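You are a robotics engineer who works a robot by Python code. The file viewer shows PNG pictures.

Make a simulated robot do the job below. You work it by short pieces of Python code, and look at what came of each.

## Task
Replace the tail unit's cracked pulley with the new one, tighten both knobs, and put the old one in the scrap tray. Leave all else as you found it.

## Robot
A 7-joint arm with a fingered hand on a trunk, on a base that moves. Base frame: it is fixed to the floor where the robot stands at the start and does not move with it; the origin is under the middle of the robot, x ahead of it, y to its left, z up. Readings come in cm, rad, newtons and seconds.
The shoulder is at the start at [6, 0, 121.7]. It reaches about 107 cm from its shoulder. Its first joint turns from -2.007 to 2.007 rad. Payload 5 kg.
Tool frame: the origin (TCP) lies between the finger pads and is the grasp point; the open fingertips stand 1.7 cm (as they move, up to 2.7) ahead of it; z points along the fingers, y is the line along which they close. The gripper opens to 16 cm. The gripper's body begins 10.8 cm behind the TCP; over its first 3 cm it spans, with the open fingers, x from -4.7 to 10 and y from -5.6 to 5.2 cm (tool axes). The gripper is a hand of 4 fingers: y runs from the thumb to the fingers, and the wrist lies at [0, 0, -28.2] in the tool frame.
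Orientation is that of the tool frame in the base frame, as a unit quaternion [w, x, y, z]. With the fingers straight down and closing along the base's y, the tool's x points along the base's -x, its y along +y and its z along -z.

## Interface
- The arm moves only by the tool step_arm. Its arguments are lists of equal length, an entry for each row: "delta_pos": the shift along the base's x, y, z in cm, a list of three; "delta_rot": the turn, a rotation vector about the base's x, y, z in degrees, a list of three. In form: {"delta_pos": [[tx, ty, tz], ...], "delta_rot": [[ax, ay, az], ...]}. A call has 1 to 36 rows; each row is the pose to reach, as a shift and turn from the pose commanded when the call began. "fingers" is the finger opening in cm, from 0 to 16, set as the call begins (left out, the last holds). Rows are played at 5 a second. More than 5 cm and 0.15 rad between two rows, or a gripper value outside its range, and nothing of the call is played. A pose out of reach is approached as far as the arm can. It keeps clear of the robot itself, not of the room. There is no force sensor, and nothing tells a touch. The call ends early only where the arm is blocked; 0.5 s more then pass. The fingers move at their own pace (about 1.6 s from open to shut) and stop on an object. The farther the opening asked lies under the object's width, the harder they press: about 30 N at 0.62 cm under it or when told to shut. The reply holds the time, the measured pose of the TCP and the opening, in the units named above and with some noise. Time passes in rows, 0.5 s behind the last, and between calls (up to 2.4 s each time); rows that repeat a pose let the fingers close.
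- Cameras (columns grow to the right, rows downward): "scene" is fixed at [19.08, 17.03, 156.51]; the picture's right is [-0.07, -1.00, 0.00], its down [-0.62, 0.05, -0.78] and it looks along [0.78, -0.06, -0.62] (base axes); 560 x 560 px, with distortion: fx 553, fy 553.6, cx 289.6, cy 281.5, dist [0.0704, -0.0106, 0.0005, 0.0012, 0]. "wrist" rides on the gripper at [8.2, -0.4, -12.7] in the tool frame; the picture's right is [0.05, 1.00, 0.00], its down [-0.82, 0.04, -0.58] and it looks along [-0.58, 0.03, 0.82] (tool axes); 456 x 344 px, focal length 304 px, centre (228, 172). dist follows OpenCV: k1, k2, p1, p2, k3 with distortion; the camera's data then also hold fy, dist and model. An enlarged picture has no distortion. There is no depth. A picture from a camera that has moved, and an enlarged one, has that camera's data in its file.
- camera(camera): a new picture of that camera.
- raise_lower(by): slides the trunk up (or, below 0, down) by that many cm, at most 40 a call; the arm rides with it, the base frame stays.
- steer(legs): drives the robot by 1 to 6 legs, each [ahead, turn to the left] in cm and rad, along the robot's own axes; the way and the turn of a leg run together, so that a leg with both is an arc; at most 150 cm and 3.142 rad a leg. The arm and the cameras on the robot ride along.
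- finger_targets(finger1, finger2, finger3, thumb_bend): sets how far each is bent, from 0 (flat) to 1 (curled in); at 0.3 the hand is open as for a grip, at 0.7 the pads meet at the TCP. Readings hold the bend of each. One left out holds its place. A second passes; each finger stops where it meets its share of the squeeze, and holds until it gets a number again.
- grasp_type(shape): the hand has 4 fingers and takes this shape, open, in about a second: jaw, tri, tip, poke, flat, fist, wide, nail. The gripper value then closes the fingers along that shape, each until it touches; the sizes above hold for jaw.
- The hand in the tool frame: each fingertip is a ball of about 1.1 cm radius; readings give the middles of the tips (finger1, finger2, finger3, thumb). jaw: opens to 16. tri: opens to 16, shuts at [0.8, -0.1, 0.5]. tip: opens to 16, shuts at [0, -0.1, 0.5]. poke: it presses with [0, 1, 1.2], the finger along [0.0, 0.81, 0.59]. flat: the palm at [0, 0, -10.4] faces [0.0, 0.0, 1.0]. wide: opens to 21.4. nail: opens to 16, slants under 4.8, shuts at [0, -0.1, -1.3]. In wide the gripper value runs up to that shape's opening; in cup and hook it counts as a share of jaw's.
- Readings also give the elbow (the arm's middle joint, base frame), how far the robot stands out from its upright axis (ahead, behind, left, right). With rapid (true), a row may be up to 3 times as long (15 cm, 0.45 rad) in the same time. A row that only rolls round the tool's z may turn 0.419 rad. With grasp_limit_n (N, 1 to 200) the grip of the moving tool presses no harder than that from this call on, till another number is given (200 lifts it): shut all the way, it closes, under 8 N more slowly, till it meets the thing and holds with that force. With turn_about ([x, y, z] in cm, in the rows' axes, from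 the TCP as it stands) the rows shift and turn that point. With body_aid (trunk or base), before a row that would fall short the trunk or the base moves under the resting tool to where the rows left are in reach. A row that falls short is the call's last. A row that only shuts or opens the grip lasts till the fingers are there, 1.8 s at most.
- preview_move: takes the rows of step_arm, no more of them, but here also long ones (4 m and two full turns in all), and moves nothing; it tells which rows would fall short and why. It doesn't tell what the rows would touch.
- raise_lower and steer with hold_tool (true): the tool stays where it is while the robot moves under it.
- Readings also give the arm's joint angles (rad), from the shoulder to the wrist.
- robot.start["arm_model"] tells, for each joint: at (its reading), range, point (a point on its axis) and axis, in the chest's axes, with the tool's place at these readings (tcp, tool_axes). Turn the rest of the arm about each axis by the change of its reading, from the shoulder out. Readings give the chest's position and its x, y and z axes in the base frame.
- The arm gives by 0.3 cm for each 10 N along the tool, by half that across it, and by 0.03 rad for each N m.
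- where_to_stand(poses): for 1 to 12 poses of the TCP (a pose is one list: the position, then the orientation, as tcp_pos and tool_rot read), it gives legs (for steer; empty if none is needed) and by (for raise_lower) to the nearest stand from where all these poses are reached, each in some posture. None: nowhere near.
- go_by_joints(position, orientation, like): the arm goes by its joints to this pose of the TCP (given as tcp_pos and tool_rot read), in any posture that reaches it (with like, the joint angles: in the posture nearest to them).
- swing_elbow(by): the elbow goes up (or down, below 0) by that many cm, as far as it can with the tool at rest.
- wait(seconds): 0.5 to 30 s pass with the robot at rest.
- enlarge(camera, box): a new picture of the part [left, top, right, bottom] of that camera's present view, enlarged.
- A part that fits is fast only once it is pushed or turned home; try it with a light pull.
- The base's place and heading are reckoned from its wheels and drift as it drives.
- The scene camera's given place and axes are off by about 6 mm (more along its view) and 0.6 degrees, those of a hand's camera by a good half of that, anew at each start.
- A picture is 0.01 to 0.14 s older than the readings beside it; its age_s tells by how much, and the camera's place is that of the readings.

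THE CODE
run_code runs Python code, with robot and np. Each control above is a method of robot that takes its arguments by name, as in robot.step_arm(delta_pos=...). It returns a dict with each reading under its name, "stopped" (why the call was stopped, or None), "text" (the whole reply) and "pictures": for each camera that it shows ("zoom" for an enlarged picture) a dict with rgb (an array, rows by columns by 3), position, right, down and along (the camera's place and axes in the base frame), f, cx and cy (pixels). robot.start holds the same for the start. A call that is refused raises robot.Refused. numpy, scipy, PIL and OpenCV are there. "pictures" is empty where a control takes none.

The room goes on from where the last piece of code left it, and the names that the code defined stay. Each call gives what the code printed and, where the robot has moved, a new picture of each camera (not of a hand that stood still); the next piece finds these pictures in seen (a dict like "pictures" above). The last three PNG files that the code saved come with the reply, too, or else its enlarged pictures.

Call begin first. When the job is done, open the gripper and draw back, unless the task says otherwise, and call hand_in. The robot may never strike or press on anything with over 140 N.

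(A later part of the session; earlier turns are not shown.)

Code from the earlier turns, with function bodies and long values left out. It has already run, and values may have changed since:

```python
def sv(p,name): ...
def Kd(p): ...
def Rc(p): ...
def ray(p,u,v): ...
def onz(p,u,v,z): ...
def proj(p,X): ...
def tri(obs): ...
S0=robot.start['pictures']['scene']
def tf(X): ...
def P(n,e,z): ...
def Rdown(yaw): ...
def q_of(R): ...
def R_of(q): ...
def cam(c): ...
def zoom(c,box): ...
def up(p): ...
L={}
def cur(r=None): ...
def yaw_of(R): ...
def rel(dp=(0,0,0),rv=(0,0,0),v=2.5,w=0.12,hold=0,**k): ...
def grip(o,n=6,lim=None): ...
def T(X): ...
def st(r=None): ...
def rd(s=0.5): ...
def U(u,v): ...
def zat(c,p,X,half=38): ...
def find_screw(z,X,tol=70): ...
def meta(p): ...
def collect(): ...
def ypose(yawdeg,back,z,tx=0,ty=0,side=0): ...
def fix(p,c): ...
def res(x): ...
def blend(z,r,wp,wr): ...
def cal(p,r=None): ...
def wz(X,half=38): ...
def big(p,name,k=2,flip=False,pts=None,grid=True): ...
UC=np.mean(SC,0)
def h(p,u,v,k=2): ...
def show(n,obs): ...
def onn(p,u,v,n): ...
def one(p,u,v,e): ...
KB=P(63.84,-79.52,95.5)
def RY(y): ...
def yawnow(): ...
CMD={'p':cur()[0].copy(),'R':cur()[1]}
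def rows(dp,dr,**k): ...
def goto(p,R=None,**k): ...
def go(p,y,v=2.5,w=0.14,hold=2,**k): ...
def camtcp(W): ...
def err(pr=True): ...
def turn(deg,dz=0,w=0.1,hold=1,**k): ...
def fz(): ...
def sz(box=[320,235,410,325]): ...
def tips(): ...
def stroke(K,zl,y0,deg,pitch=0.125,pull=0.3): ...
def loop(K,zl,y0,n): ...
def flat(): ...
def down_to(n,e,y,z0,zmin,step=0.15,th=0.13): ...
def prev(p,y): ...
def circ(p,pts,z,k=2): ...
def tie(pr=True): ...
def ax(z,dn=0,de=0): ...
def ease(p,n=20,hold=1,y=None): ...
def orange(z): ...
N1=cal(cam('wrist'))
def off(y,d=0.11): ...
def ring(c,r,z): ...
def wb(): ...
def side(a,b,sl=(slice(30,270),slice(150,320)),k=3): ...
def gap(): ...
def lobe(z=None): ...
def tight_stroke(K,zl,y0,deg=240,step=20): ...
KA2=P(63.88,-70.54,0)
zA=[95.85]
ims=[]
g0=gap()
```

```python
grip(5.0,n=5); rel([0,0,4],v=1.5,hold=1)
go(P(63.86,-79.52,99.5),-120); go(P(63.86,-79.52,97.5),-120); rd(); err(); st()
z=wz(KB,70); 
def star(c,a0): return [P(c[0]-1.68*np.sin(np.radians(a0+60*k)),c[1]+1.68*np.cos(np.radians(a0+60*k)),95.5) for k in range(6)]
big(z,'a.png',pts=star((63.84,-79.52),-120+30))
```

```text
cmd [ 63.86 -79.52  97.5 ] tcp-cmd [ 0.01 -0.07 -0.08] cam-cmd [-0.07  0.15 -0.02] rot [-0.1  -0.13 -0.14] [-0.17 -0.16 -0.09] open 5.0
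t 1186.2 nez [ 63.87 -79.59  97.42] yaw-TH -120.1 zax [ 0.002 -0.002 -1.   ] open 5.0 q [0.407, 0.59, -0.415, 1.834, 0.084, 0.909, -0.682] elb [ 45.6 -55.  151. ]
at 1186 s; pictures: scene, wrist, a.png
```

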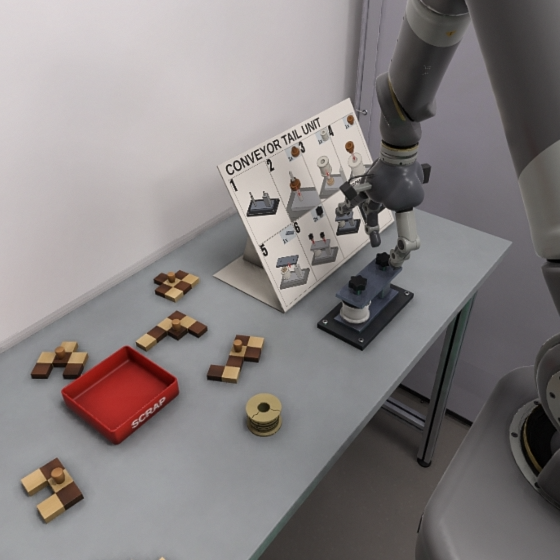

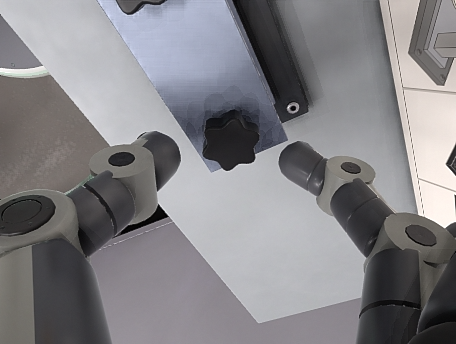

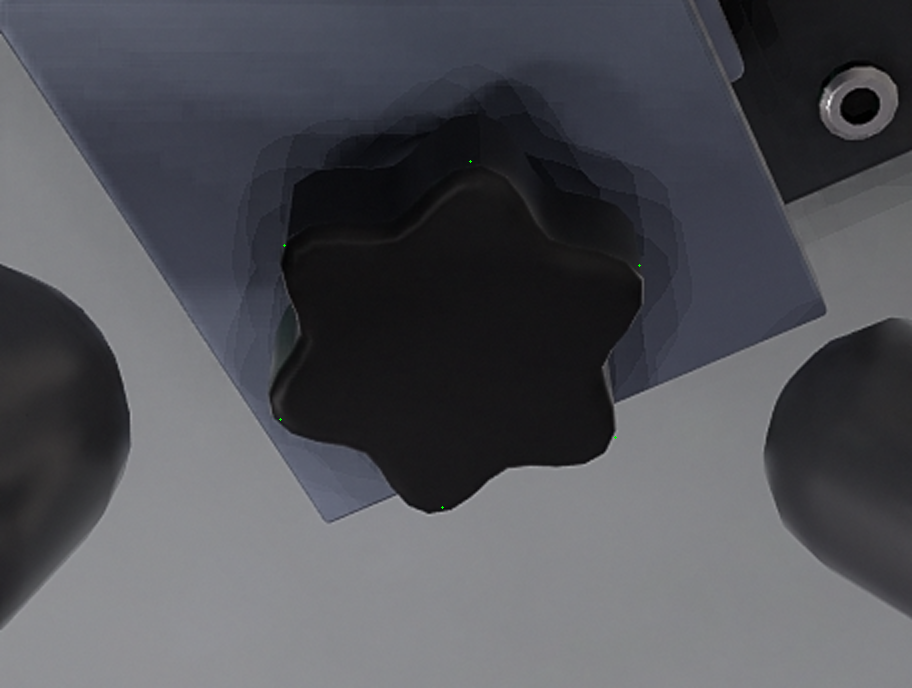

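```python
go(P(63.86,-79.52,95.42),-122,v=0.8); grip(0,n=1); flat(); tips(); g0=gap(); ims=[fz()['rgb']]; err()
for i in range(4):
    turn(-4,w=0.04,hold=2); e=err(); print(round(gap()-g0,2)); ims.append(fz()['rgb'])
    if gap()-g0>0.3 or (e[8]+e[11])/2>1.45: break
sv({'rgb':np.hstack([ims[0]]+ims[-3:])},'b.png')
grip(5.0,n=5); rel([0,0,6],v=1.5,hold=1)
go(P(63,-58,103),-60,hold=0); grip(7,n=4); go(P(63,-43,100),0); go(P(63,-43,92),0,v=1.5); rd(); err(); st()
z=wz(P(63,-43,88.5),70); big(z,'a.png',pts=ring((63,-43.1),2.7,88.55))
```

```text
tips [-0.01, 2.2, 0.65] [-0.02, -2.44, 0.27] idle [12.62, -1.54] [12.63, -1.55]
cmd [ 63.86 -79.52  95.42] tcp-cmd [-0.02 -0.01 -0.2 ] cam-cmd [-0.09  0.07 -0.12] rot [-0.1  -0.12  0.05] [-0.15 -0.1   0.05] open 13.99
cmd [ 63.86 -79.52  95.42] tcp-cmd [-0.01 -0.02 -0.19] cam-cmd [-0.16  0.08 -0.1 ] rot [-0.1  -0.23  0.61] [-0.11 -0.24  0.55] open 14.0
0.0
cmd [ 63.86 -79.52  95.42] tcp-cmd [-0.03 -0.03 -0.2 ] cam-cmd [ 0.07  0.06 -0.12] rot [-0.22 -0.35  1.2 ] [-0.1  -0.43  1.06] open 14.0
0.0
cmd [ 63.86 -79.52  95.42] tcp-cmd [-0.21 -0.14 -0.12] cam-cmd [-0.11  0.01 -0.11] rot [-0.12 -0.34  1.47] [ 0.01 -0.46  1.46] open 13.99
0.0
cmd [ 63. -43.  92.] tcp-cmd [-0.12 -0.05 -0.14] cam-cmd [-0.04  0.02 -0.05] rot [0.26 0.01 0.1 ] [ 0.19 -0.    0.16] open 6.9
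t 1205.0 nez [ 62.88 -43.05  91.86] yaw-TH 0.1 zax [-0.     0.004 -1.   ] open 6.9 q [0.028, 0.431, 0.04, 2.281, -0.157, 0.496, -1.639] elb [ 43.  -44.4 154. ]
at 1205 s; pictures: scene, wrist, b.png, a.png
```

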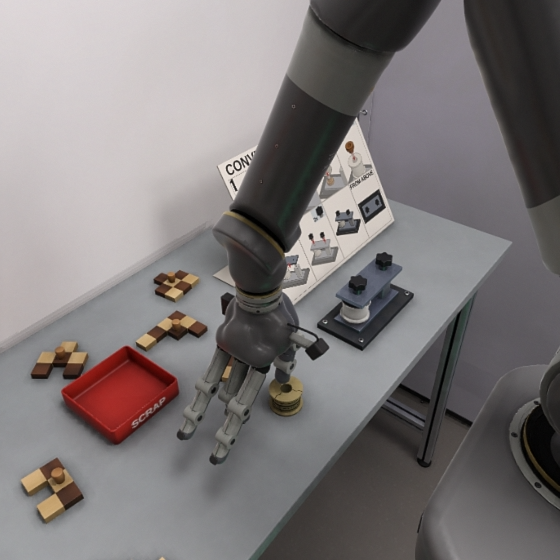

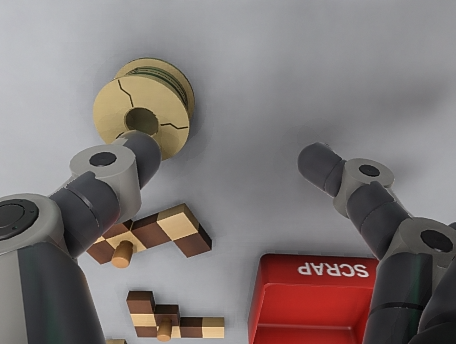

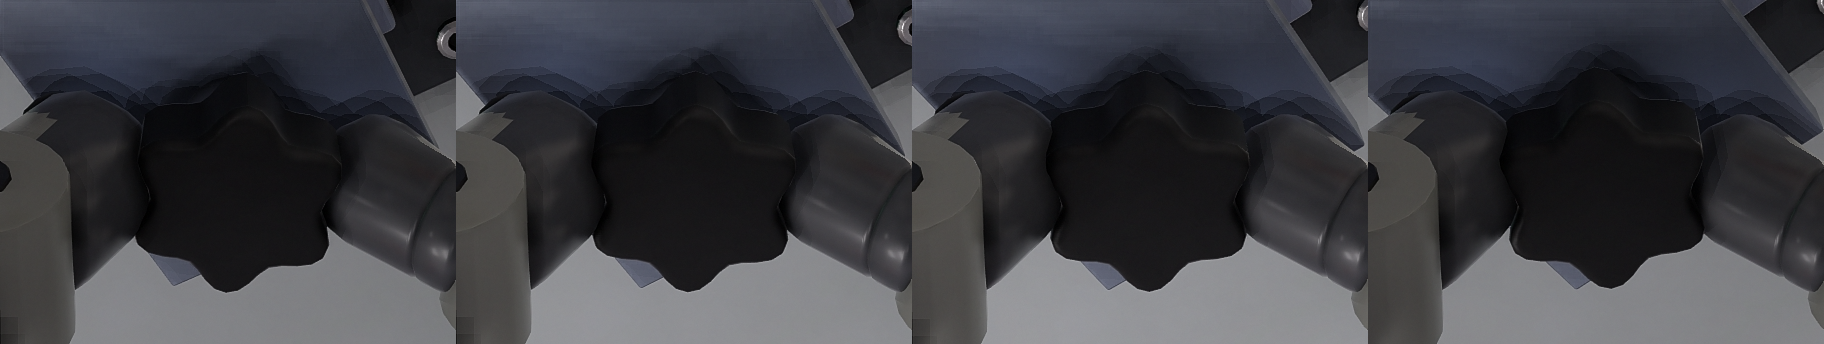

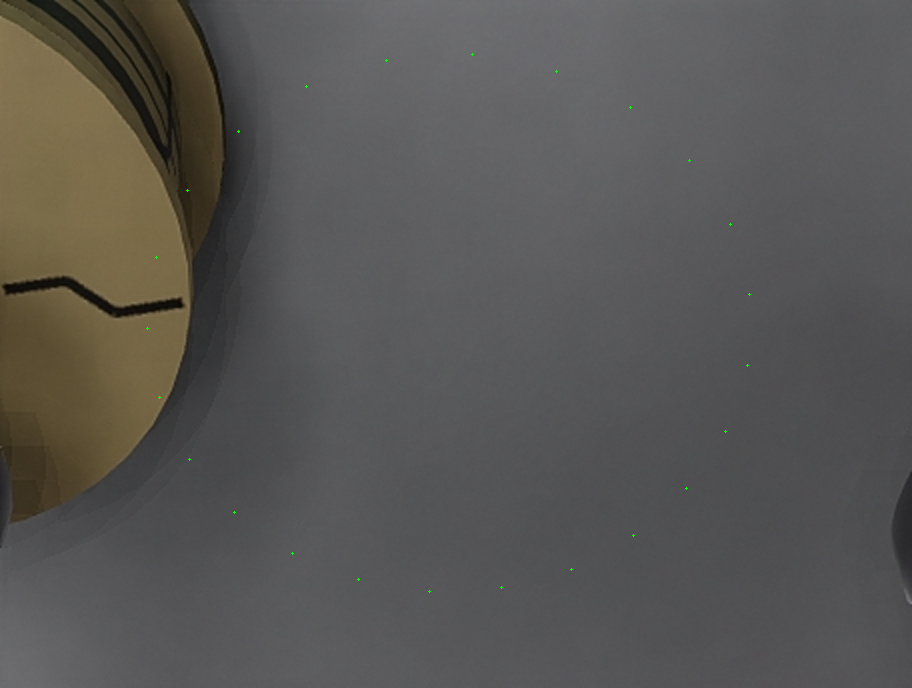

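```python
w0=cal(cam('wrist'))
go(P(63,-43,97),0,v=1.5); go(P(60,-47,97),0); rd(1); err()
w=cal(cam('wrist')); z=wz(P(62.5,-48,88),70); big(z,'a.png'); s1=cam('scene')
rd(3); s2=cam('scene')
print(T(onz(w0,141,121,88.55)))
sv({'rgb':np.hstack([S0['rgb'],s2['rgb']])},'b.png')
print(np.abs(s1['rgb'].astype(float)-s2['rgb'])[370:440,250:320].mean())
```

```text
cmd [ 60. -47.  97.] tcp-cmd [-0.06 -0.02 -0.02] cam-cmd [-0.1  -0.08  0.07] rot [0.26 0.01 0.1 ] [0.19 0.02 0.08] open 6.9
[ 62.52663083 -48.14771419  88.55      ]
0.8821088435374149
at 1211 s; pictures: scene, wrist, a.png, b.png
```

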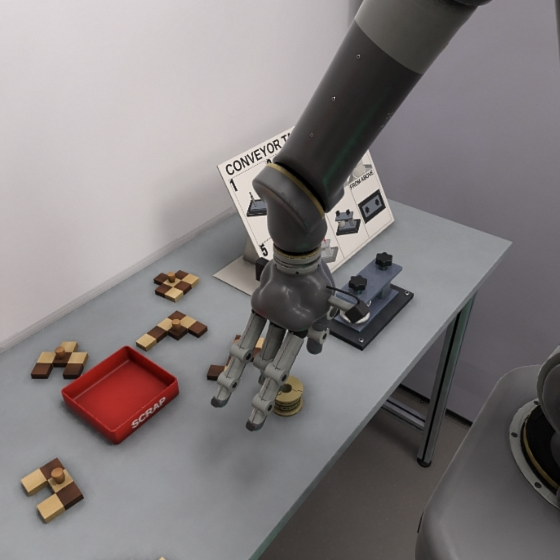

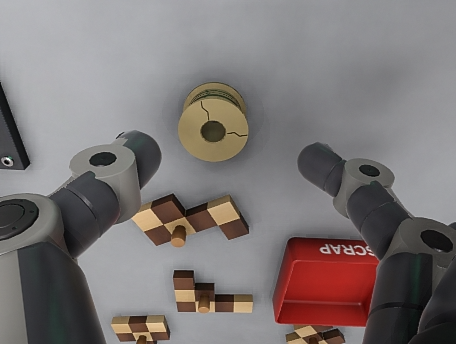

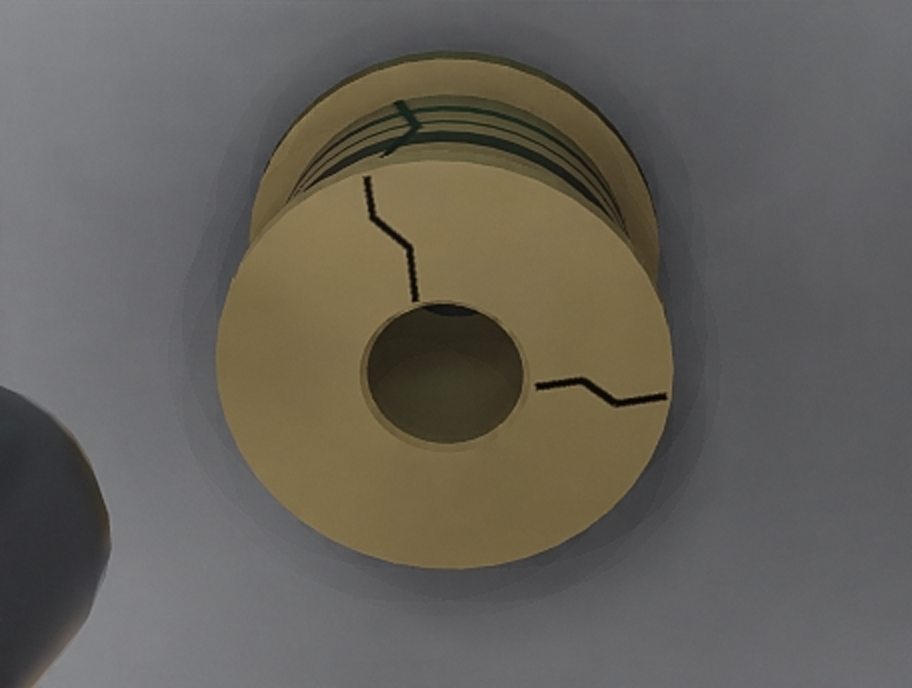

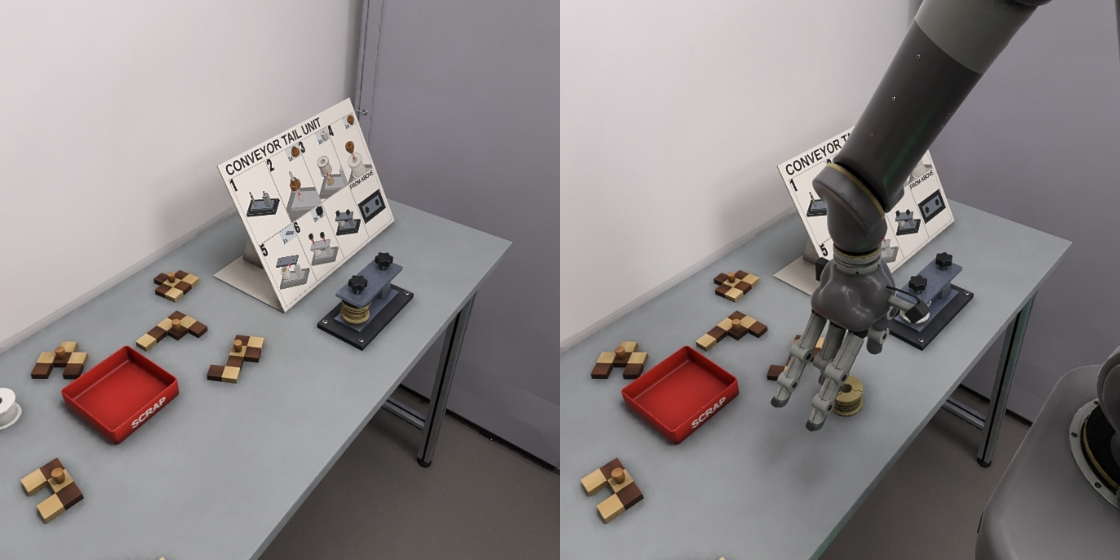

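```python
c,r_=circ(z,[(216,360),(673,360),(445,161),(445,569)],88.55); print(c,2*r_)
on,oe=c[0]+0.07,c[1]+0.06
go(P(on,oe,92),0,v=1.5); z2=wz(P(*c,88.5),70); 
# check that it has stayed before going down
m=np.asarray(z2['rgb']).astype(float); mk=(m[...,0]>m[...,2]*1.35)&(m[...,0]>60); yy,xx=np.nonzero(mk); print(xx.mean(),yy.mean())
big(z2,'a.png',pts=ring(c,2.7,88.55))
if abs(xx.mean()-228)<20:
    go(P(on,oe,87.75),0,v=0.8); err(); i0=wb()
    grip(0,n=1,lim=12); flat(); tips(); err()
    go(P(on,oe,90),0,v=0.6); sv({'rgb':np.hstack([i0['rgb'],wb()['rgb']])},'b.png')
```

```text
[ 62.70136927 -48.13078223] 5.426645545512985
222.45769757809973 144.56710649894532
cmd [ 62.77 -48.07  87.75] tcp-cmd [-0.06 -0.11 -0.09] cam-cmd [-0.18  0.12  0.06] rot [0.26 0.01 0.1 ] [0.19 0.15 0.07] open 6.9
tips [0.05, 3.14, 0.66] [0.04, -3.32, 0.41] idle [12.57, -1.63] [12.44, -1.35]
cmd [ 62.77 -48.07  87.75] tcp-cmd [-0.08 -0.11 -0.11] cam-cmd [-0.18  0.11  0.05] rot [0.26 0.01 0.1 ] [0.2  0.15 0.08] open 14.9
at 1220 s; pictures: scene, wrist, a.png, b.png
```

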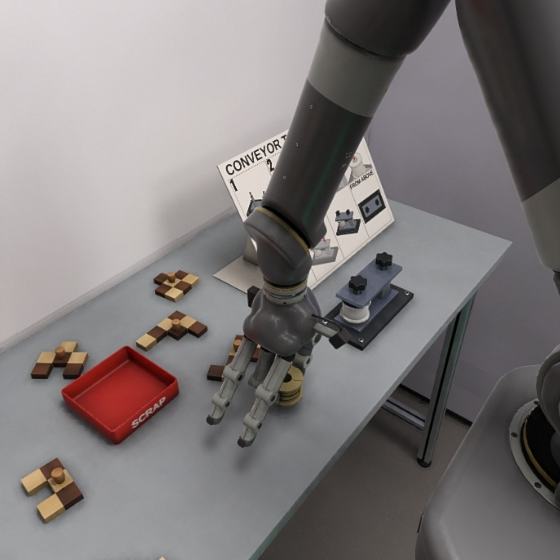

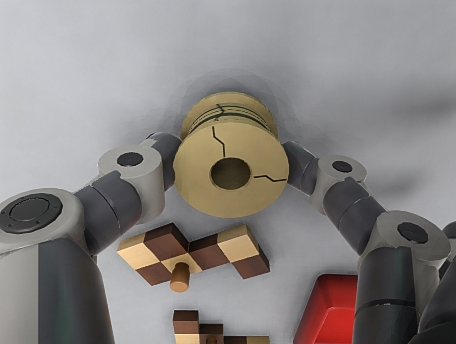

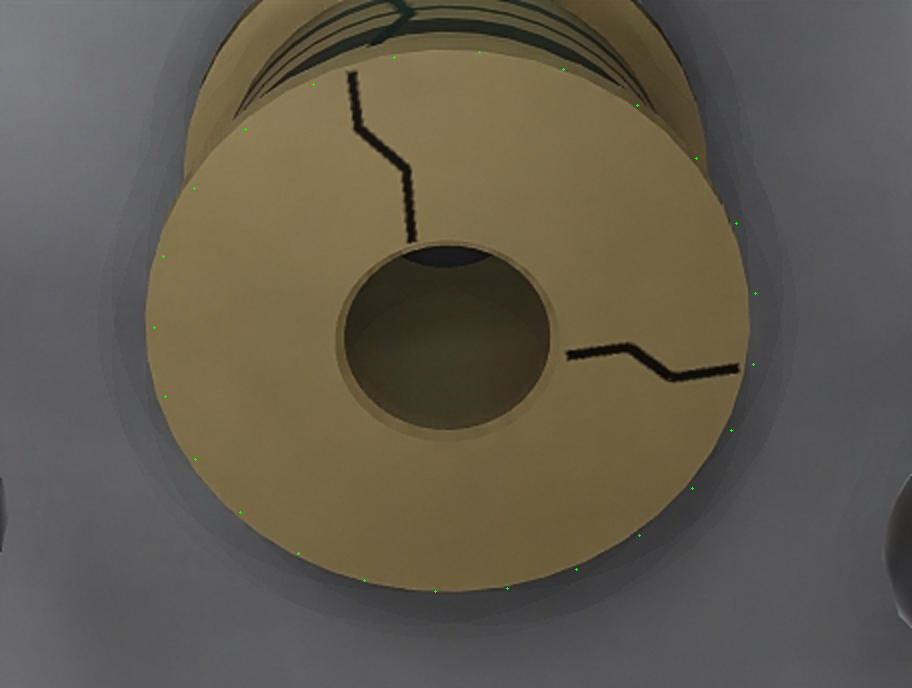

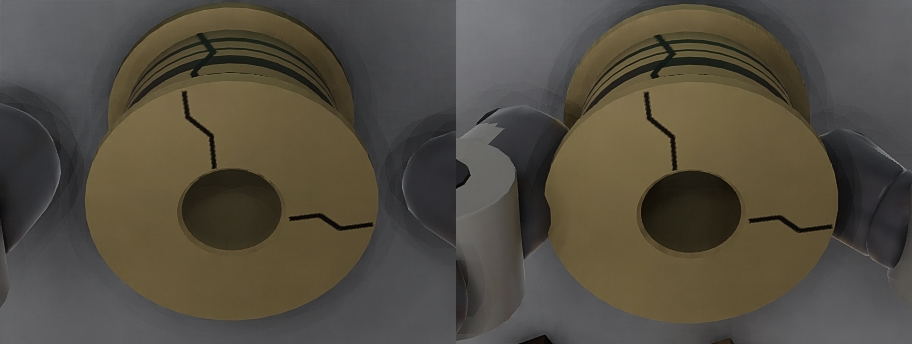

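```python
tn,te=83.82+0.35,-32.68+0.35
go(P(on,oe,98),0,v=1.5,hold=0); go(P(tn,te,98),-45); err()
w=cal(cam('wrist')); big(w,'b.png',pts=[P(83.82+a,-32.68+b,88.75) for a in(-6.35,6.35) for b in(-6.35,6.35)])
go(P(tn,te,89.0),-45,v=1); err(); st()
sv(sz([50,315,190,455]),'a.png')
```

```text
cmd [ 84.17 -32.33  98.  ] tcp-cmd [-0.13 -0.03  0.  ] cam-cmd [-0.05  0.08  0.15] rot [ 0.16 -0.   -0.12] [ 0.32 -0.04  0.04] open 14.9
cmd [ 84.17 -32.33  89.  ] tcp-cmd [-0.04 -0.04  0.05] cam-cmd [ 0.04  0.08 -0.08] rot [ 0.24 -0.09 -0.  ] [ 0.4  -0.1   0.01] open 14.9
t 1226.3 nez [ 84.13 -32.37  89.05] yaw-TH -45.0 zax [ 0.002  0.004 -1.   ] open 14.9 q [-0.229, 0.864, -0.082, 1.518, -0.134, 0.887, -0.894] elb [ 54.6 -36.7 142.7]
at 1226 s; pictures: scene, wrist, b.png, a.png
```

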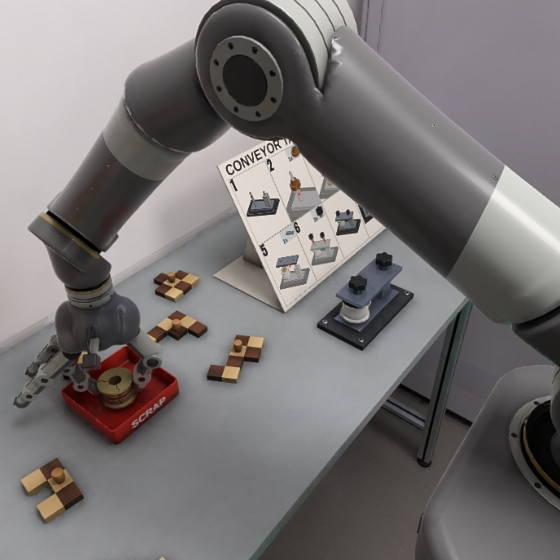

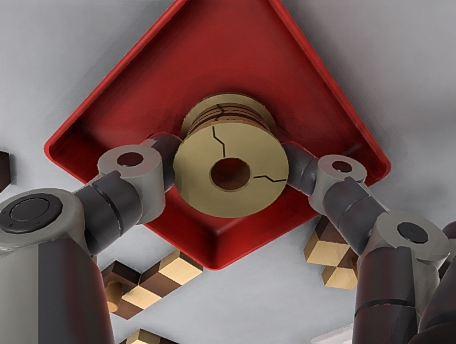

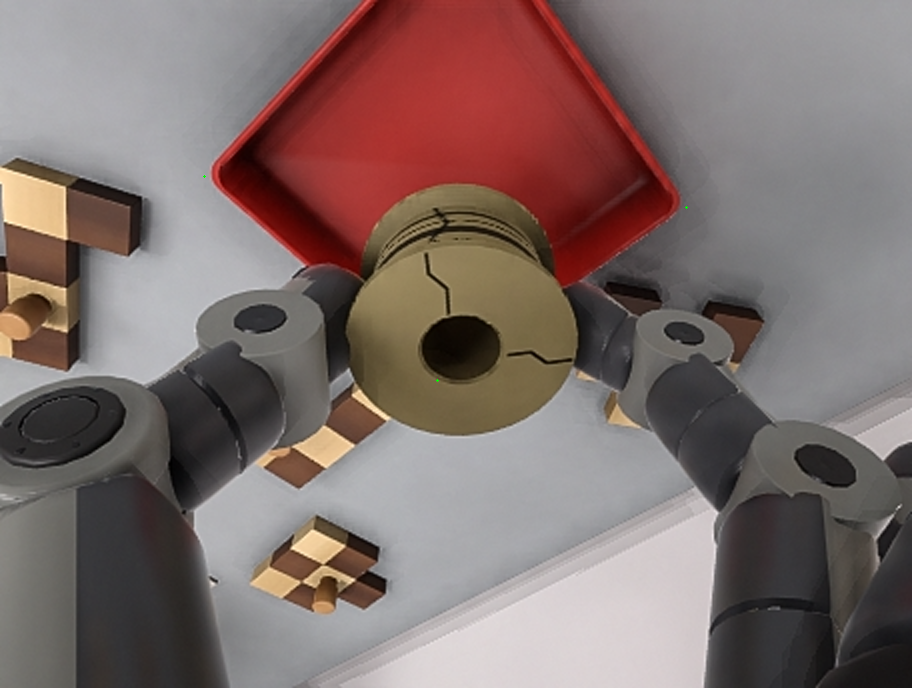

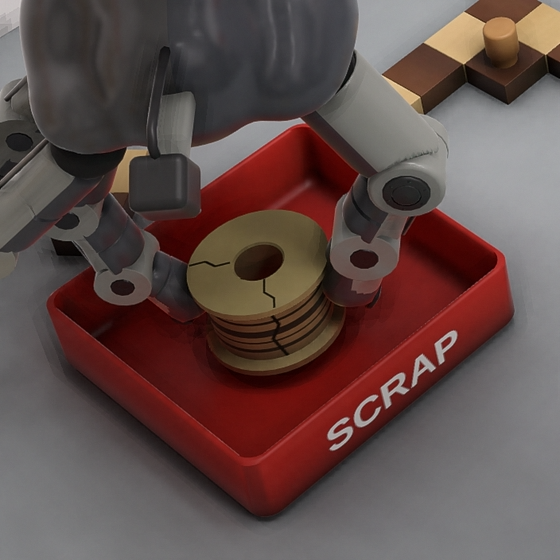

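```python
zt=down_to(tn,te,-45,88.4,87.5); print(zt)
if zt:
    go(P(tn,te,zt-0.04),-45,v=0.3,hold=1)
    grip(6.0,n=5,lim=200); a=sz([50,315,190,455])
    go(P(tn,te,92),-45,v=0.8,hold=0); go(P(tn,te,102),-45)
    w1=cam('wrist')
    go(P(62,-50,108),0); grip(12,n=5); go(P(52,-74.8,108),0); rd(1)
    W9=wz(UC+[0,0,5],100); big(W9,'b.png',flip=True)
    sv({'rgb':np.hstack([a['rgb'],sz([50,315,190,455])['rgb']])},'a.png'); sv(sz([310,240,420,350]),'c.png')
```

```text
cmd [ 84.17 -32.33  88.4 ] tcp-cmd [-0.02 -0.07  0.  ] cam-cmd [-0.1  -0.01  0.03] rot [ 0.24 -0.09 -0.  ] [ 0.31 -0.03  0.02] open 14.9
cmd [ 84.17 -32.33  88.25] tcp-cmd [ 0.04 -0.05  0.05] cam-cmd [-0.13  0.02 -0.1 ] rot [ 0.24 -0.09 -0.  ] [ 0.36 -0.04  0.04] open 14.9
cmd [ 84.17 -32.33  88.1 ] tcp-cmd [-0.11  0.08 -0.1 ] cam-cmd [-0.1   0.02 -0.02] rot [ 0.24 -0.09 -0.  ] [ 0.31 -0.14  0.09] open 14.91
cmd [ 84.17 -32.33  87.95] tcp-cmd [-0.1   0.08  0.01] cam-cmd [-0.09  0.02  0.09] rot [ 0.4  -0.25  0.23] [ 0.36 -0.2   0.08] open 14.91
cmd [ 84.17 -32.33  87.8 ] tcp-cmd [-0.12  0.01  0.1 ] cam-cmd [-0.08 -0.15  0.09] rot [ 0.48 -0.34  0.23] [ 0.4  -0.23  0.09] open 14.92
cmd [ 84.17 -32.33  87.65] tcp-cmd [-0.1   0.01  0.22] cam-cmd [-0.08 -0.15  0.21] rot [ 0.48 -0.34  0.23] [ 0.41 -0.27  0.09] open 14.92
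87.86379077767384
at 1244 s; pictures: scene, wrist, b.png, a.png, c.png
```

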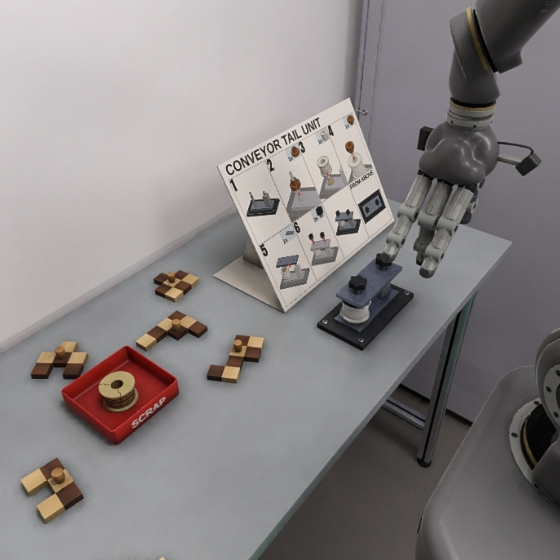

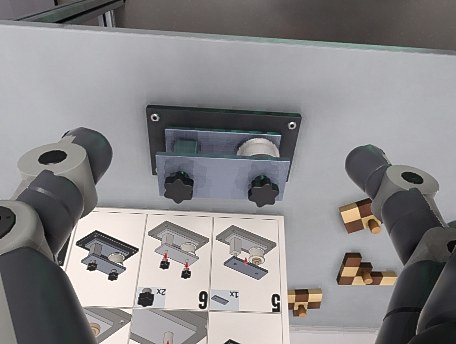

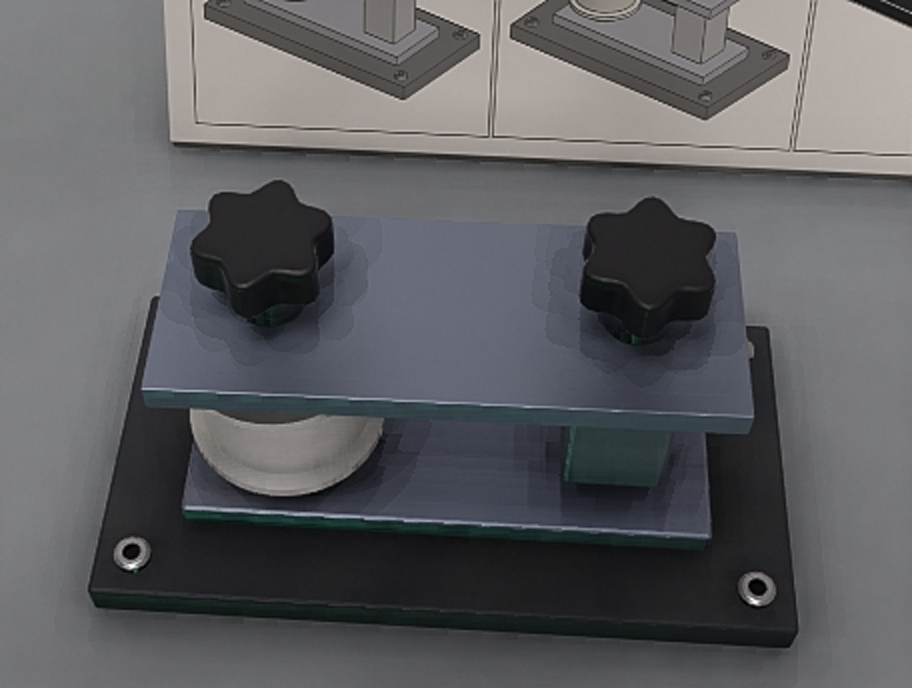

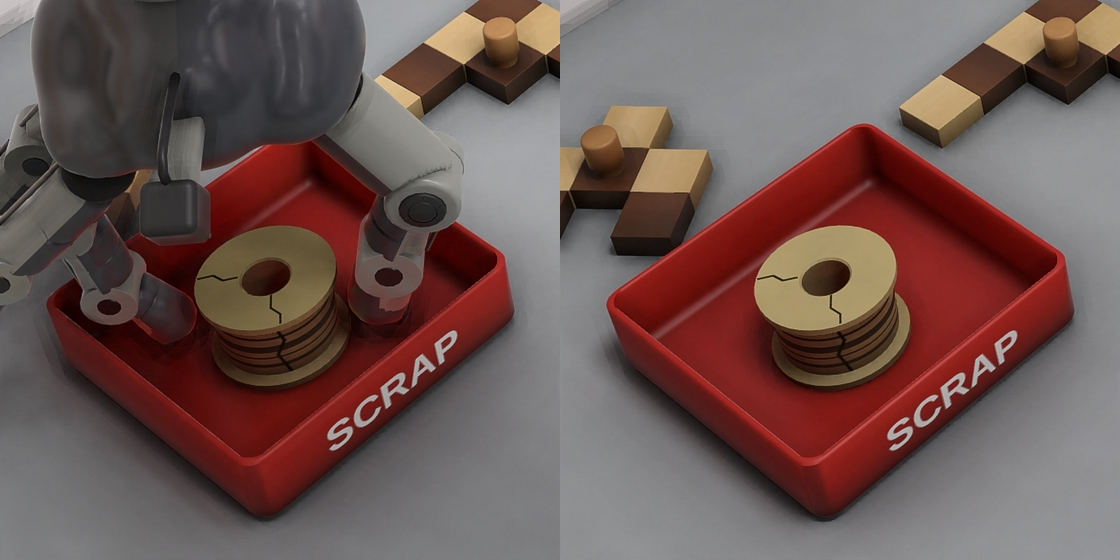

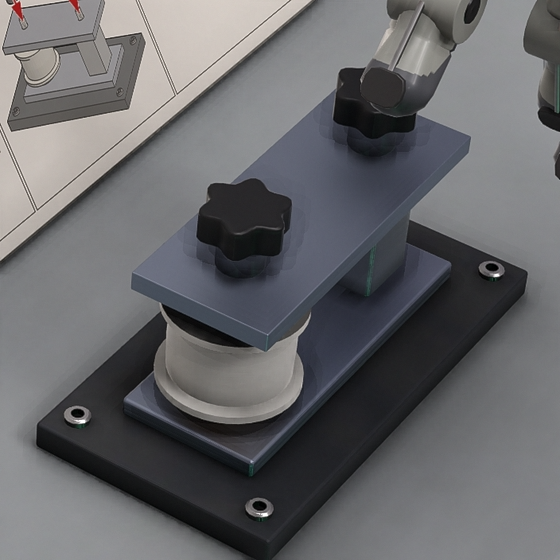

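```python
go(P(62,-50,110),0,hold=0); grip(7,n=5); go(P(78,-28,106),0,hold=0); go(P(85,-19,101),0); w=cam('wrist')
sv({'rgb':np.hstack([N1['rgb'],w['rgb']])},'a.png')
go(P(75,-32,110),0,hold=0); go(P(55,-62,116),0,hold=0); go(P(48,-78,118),0)
r=robot.grasp_type(shape='jaw'); L['r']=r; grip(16,n=8); rd(2); st()
sv({'rgb':np.hstack([S0['rgb'],cam('scene')['rgb']])},'b.png'); sv(sz([310,240,420,350]),'c.png')
```

```text
t 1266.0 nez [ 47.86 -78.04 117.94] yaw-TH -0.2 zax [-0.003  0.003 -1.   ] open 15.99 q [0.464, 0.019, -0.503, 1.997, -0.368, 1.34, -2.894] elb [ 26.3 -47.9 159.1]
at 1266 s; pictures: scene, wrist, a.png, b.png, c.png
```

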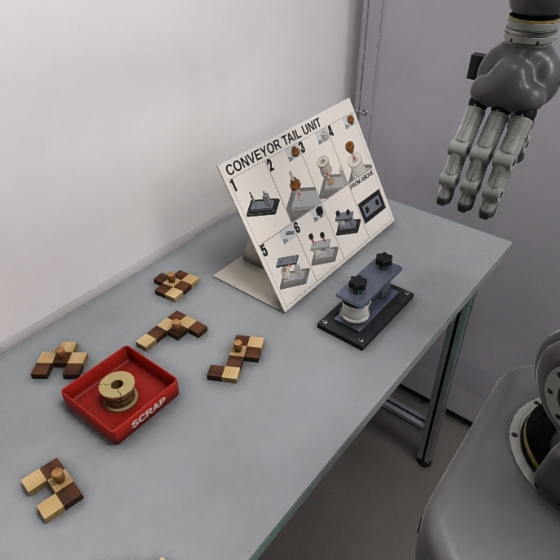

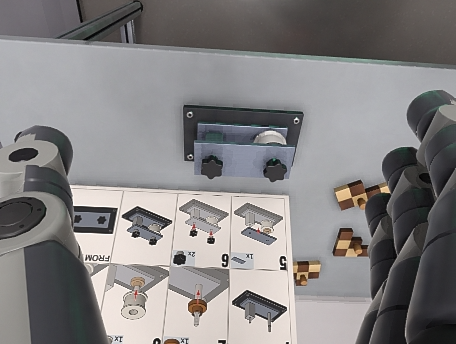

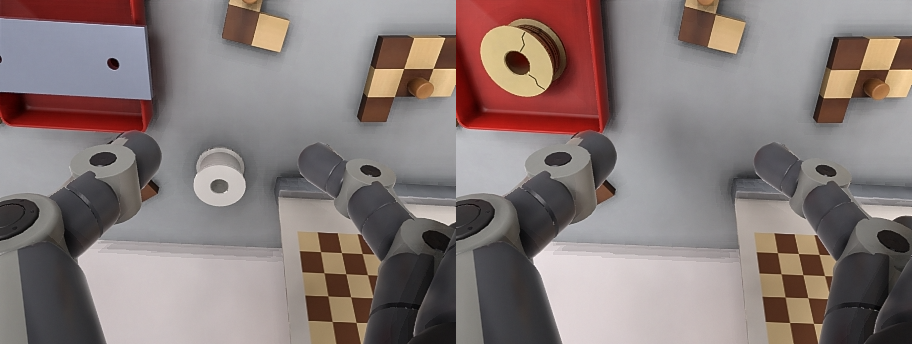

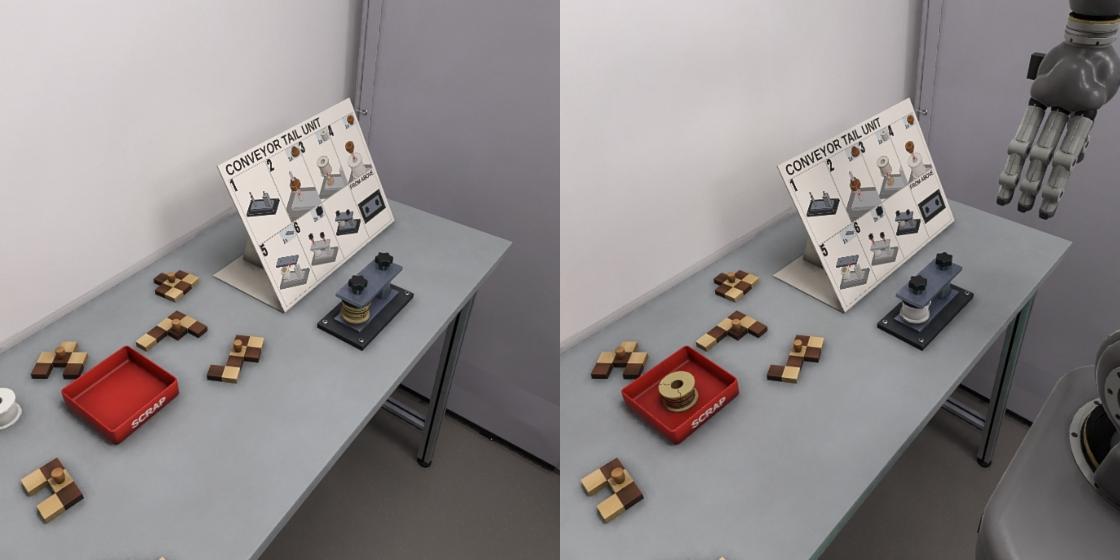

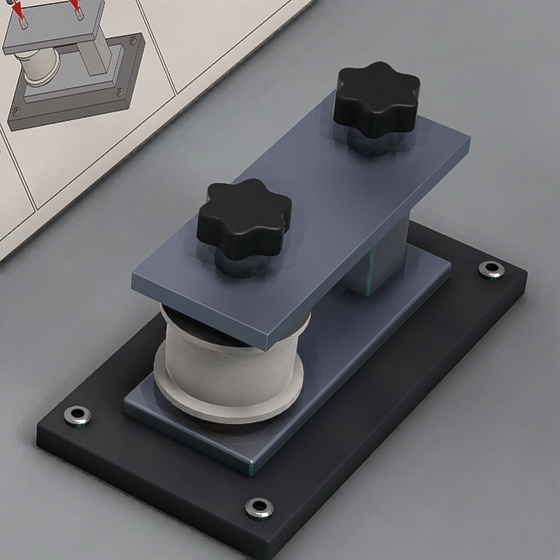

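Request:
hand_in()

```text
Handed in.
```

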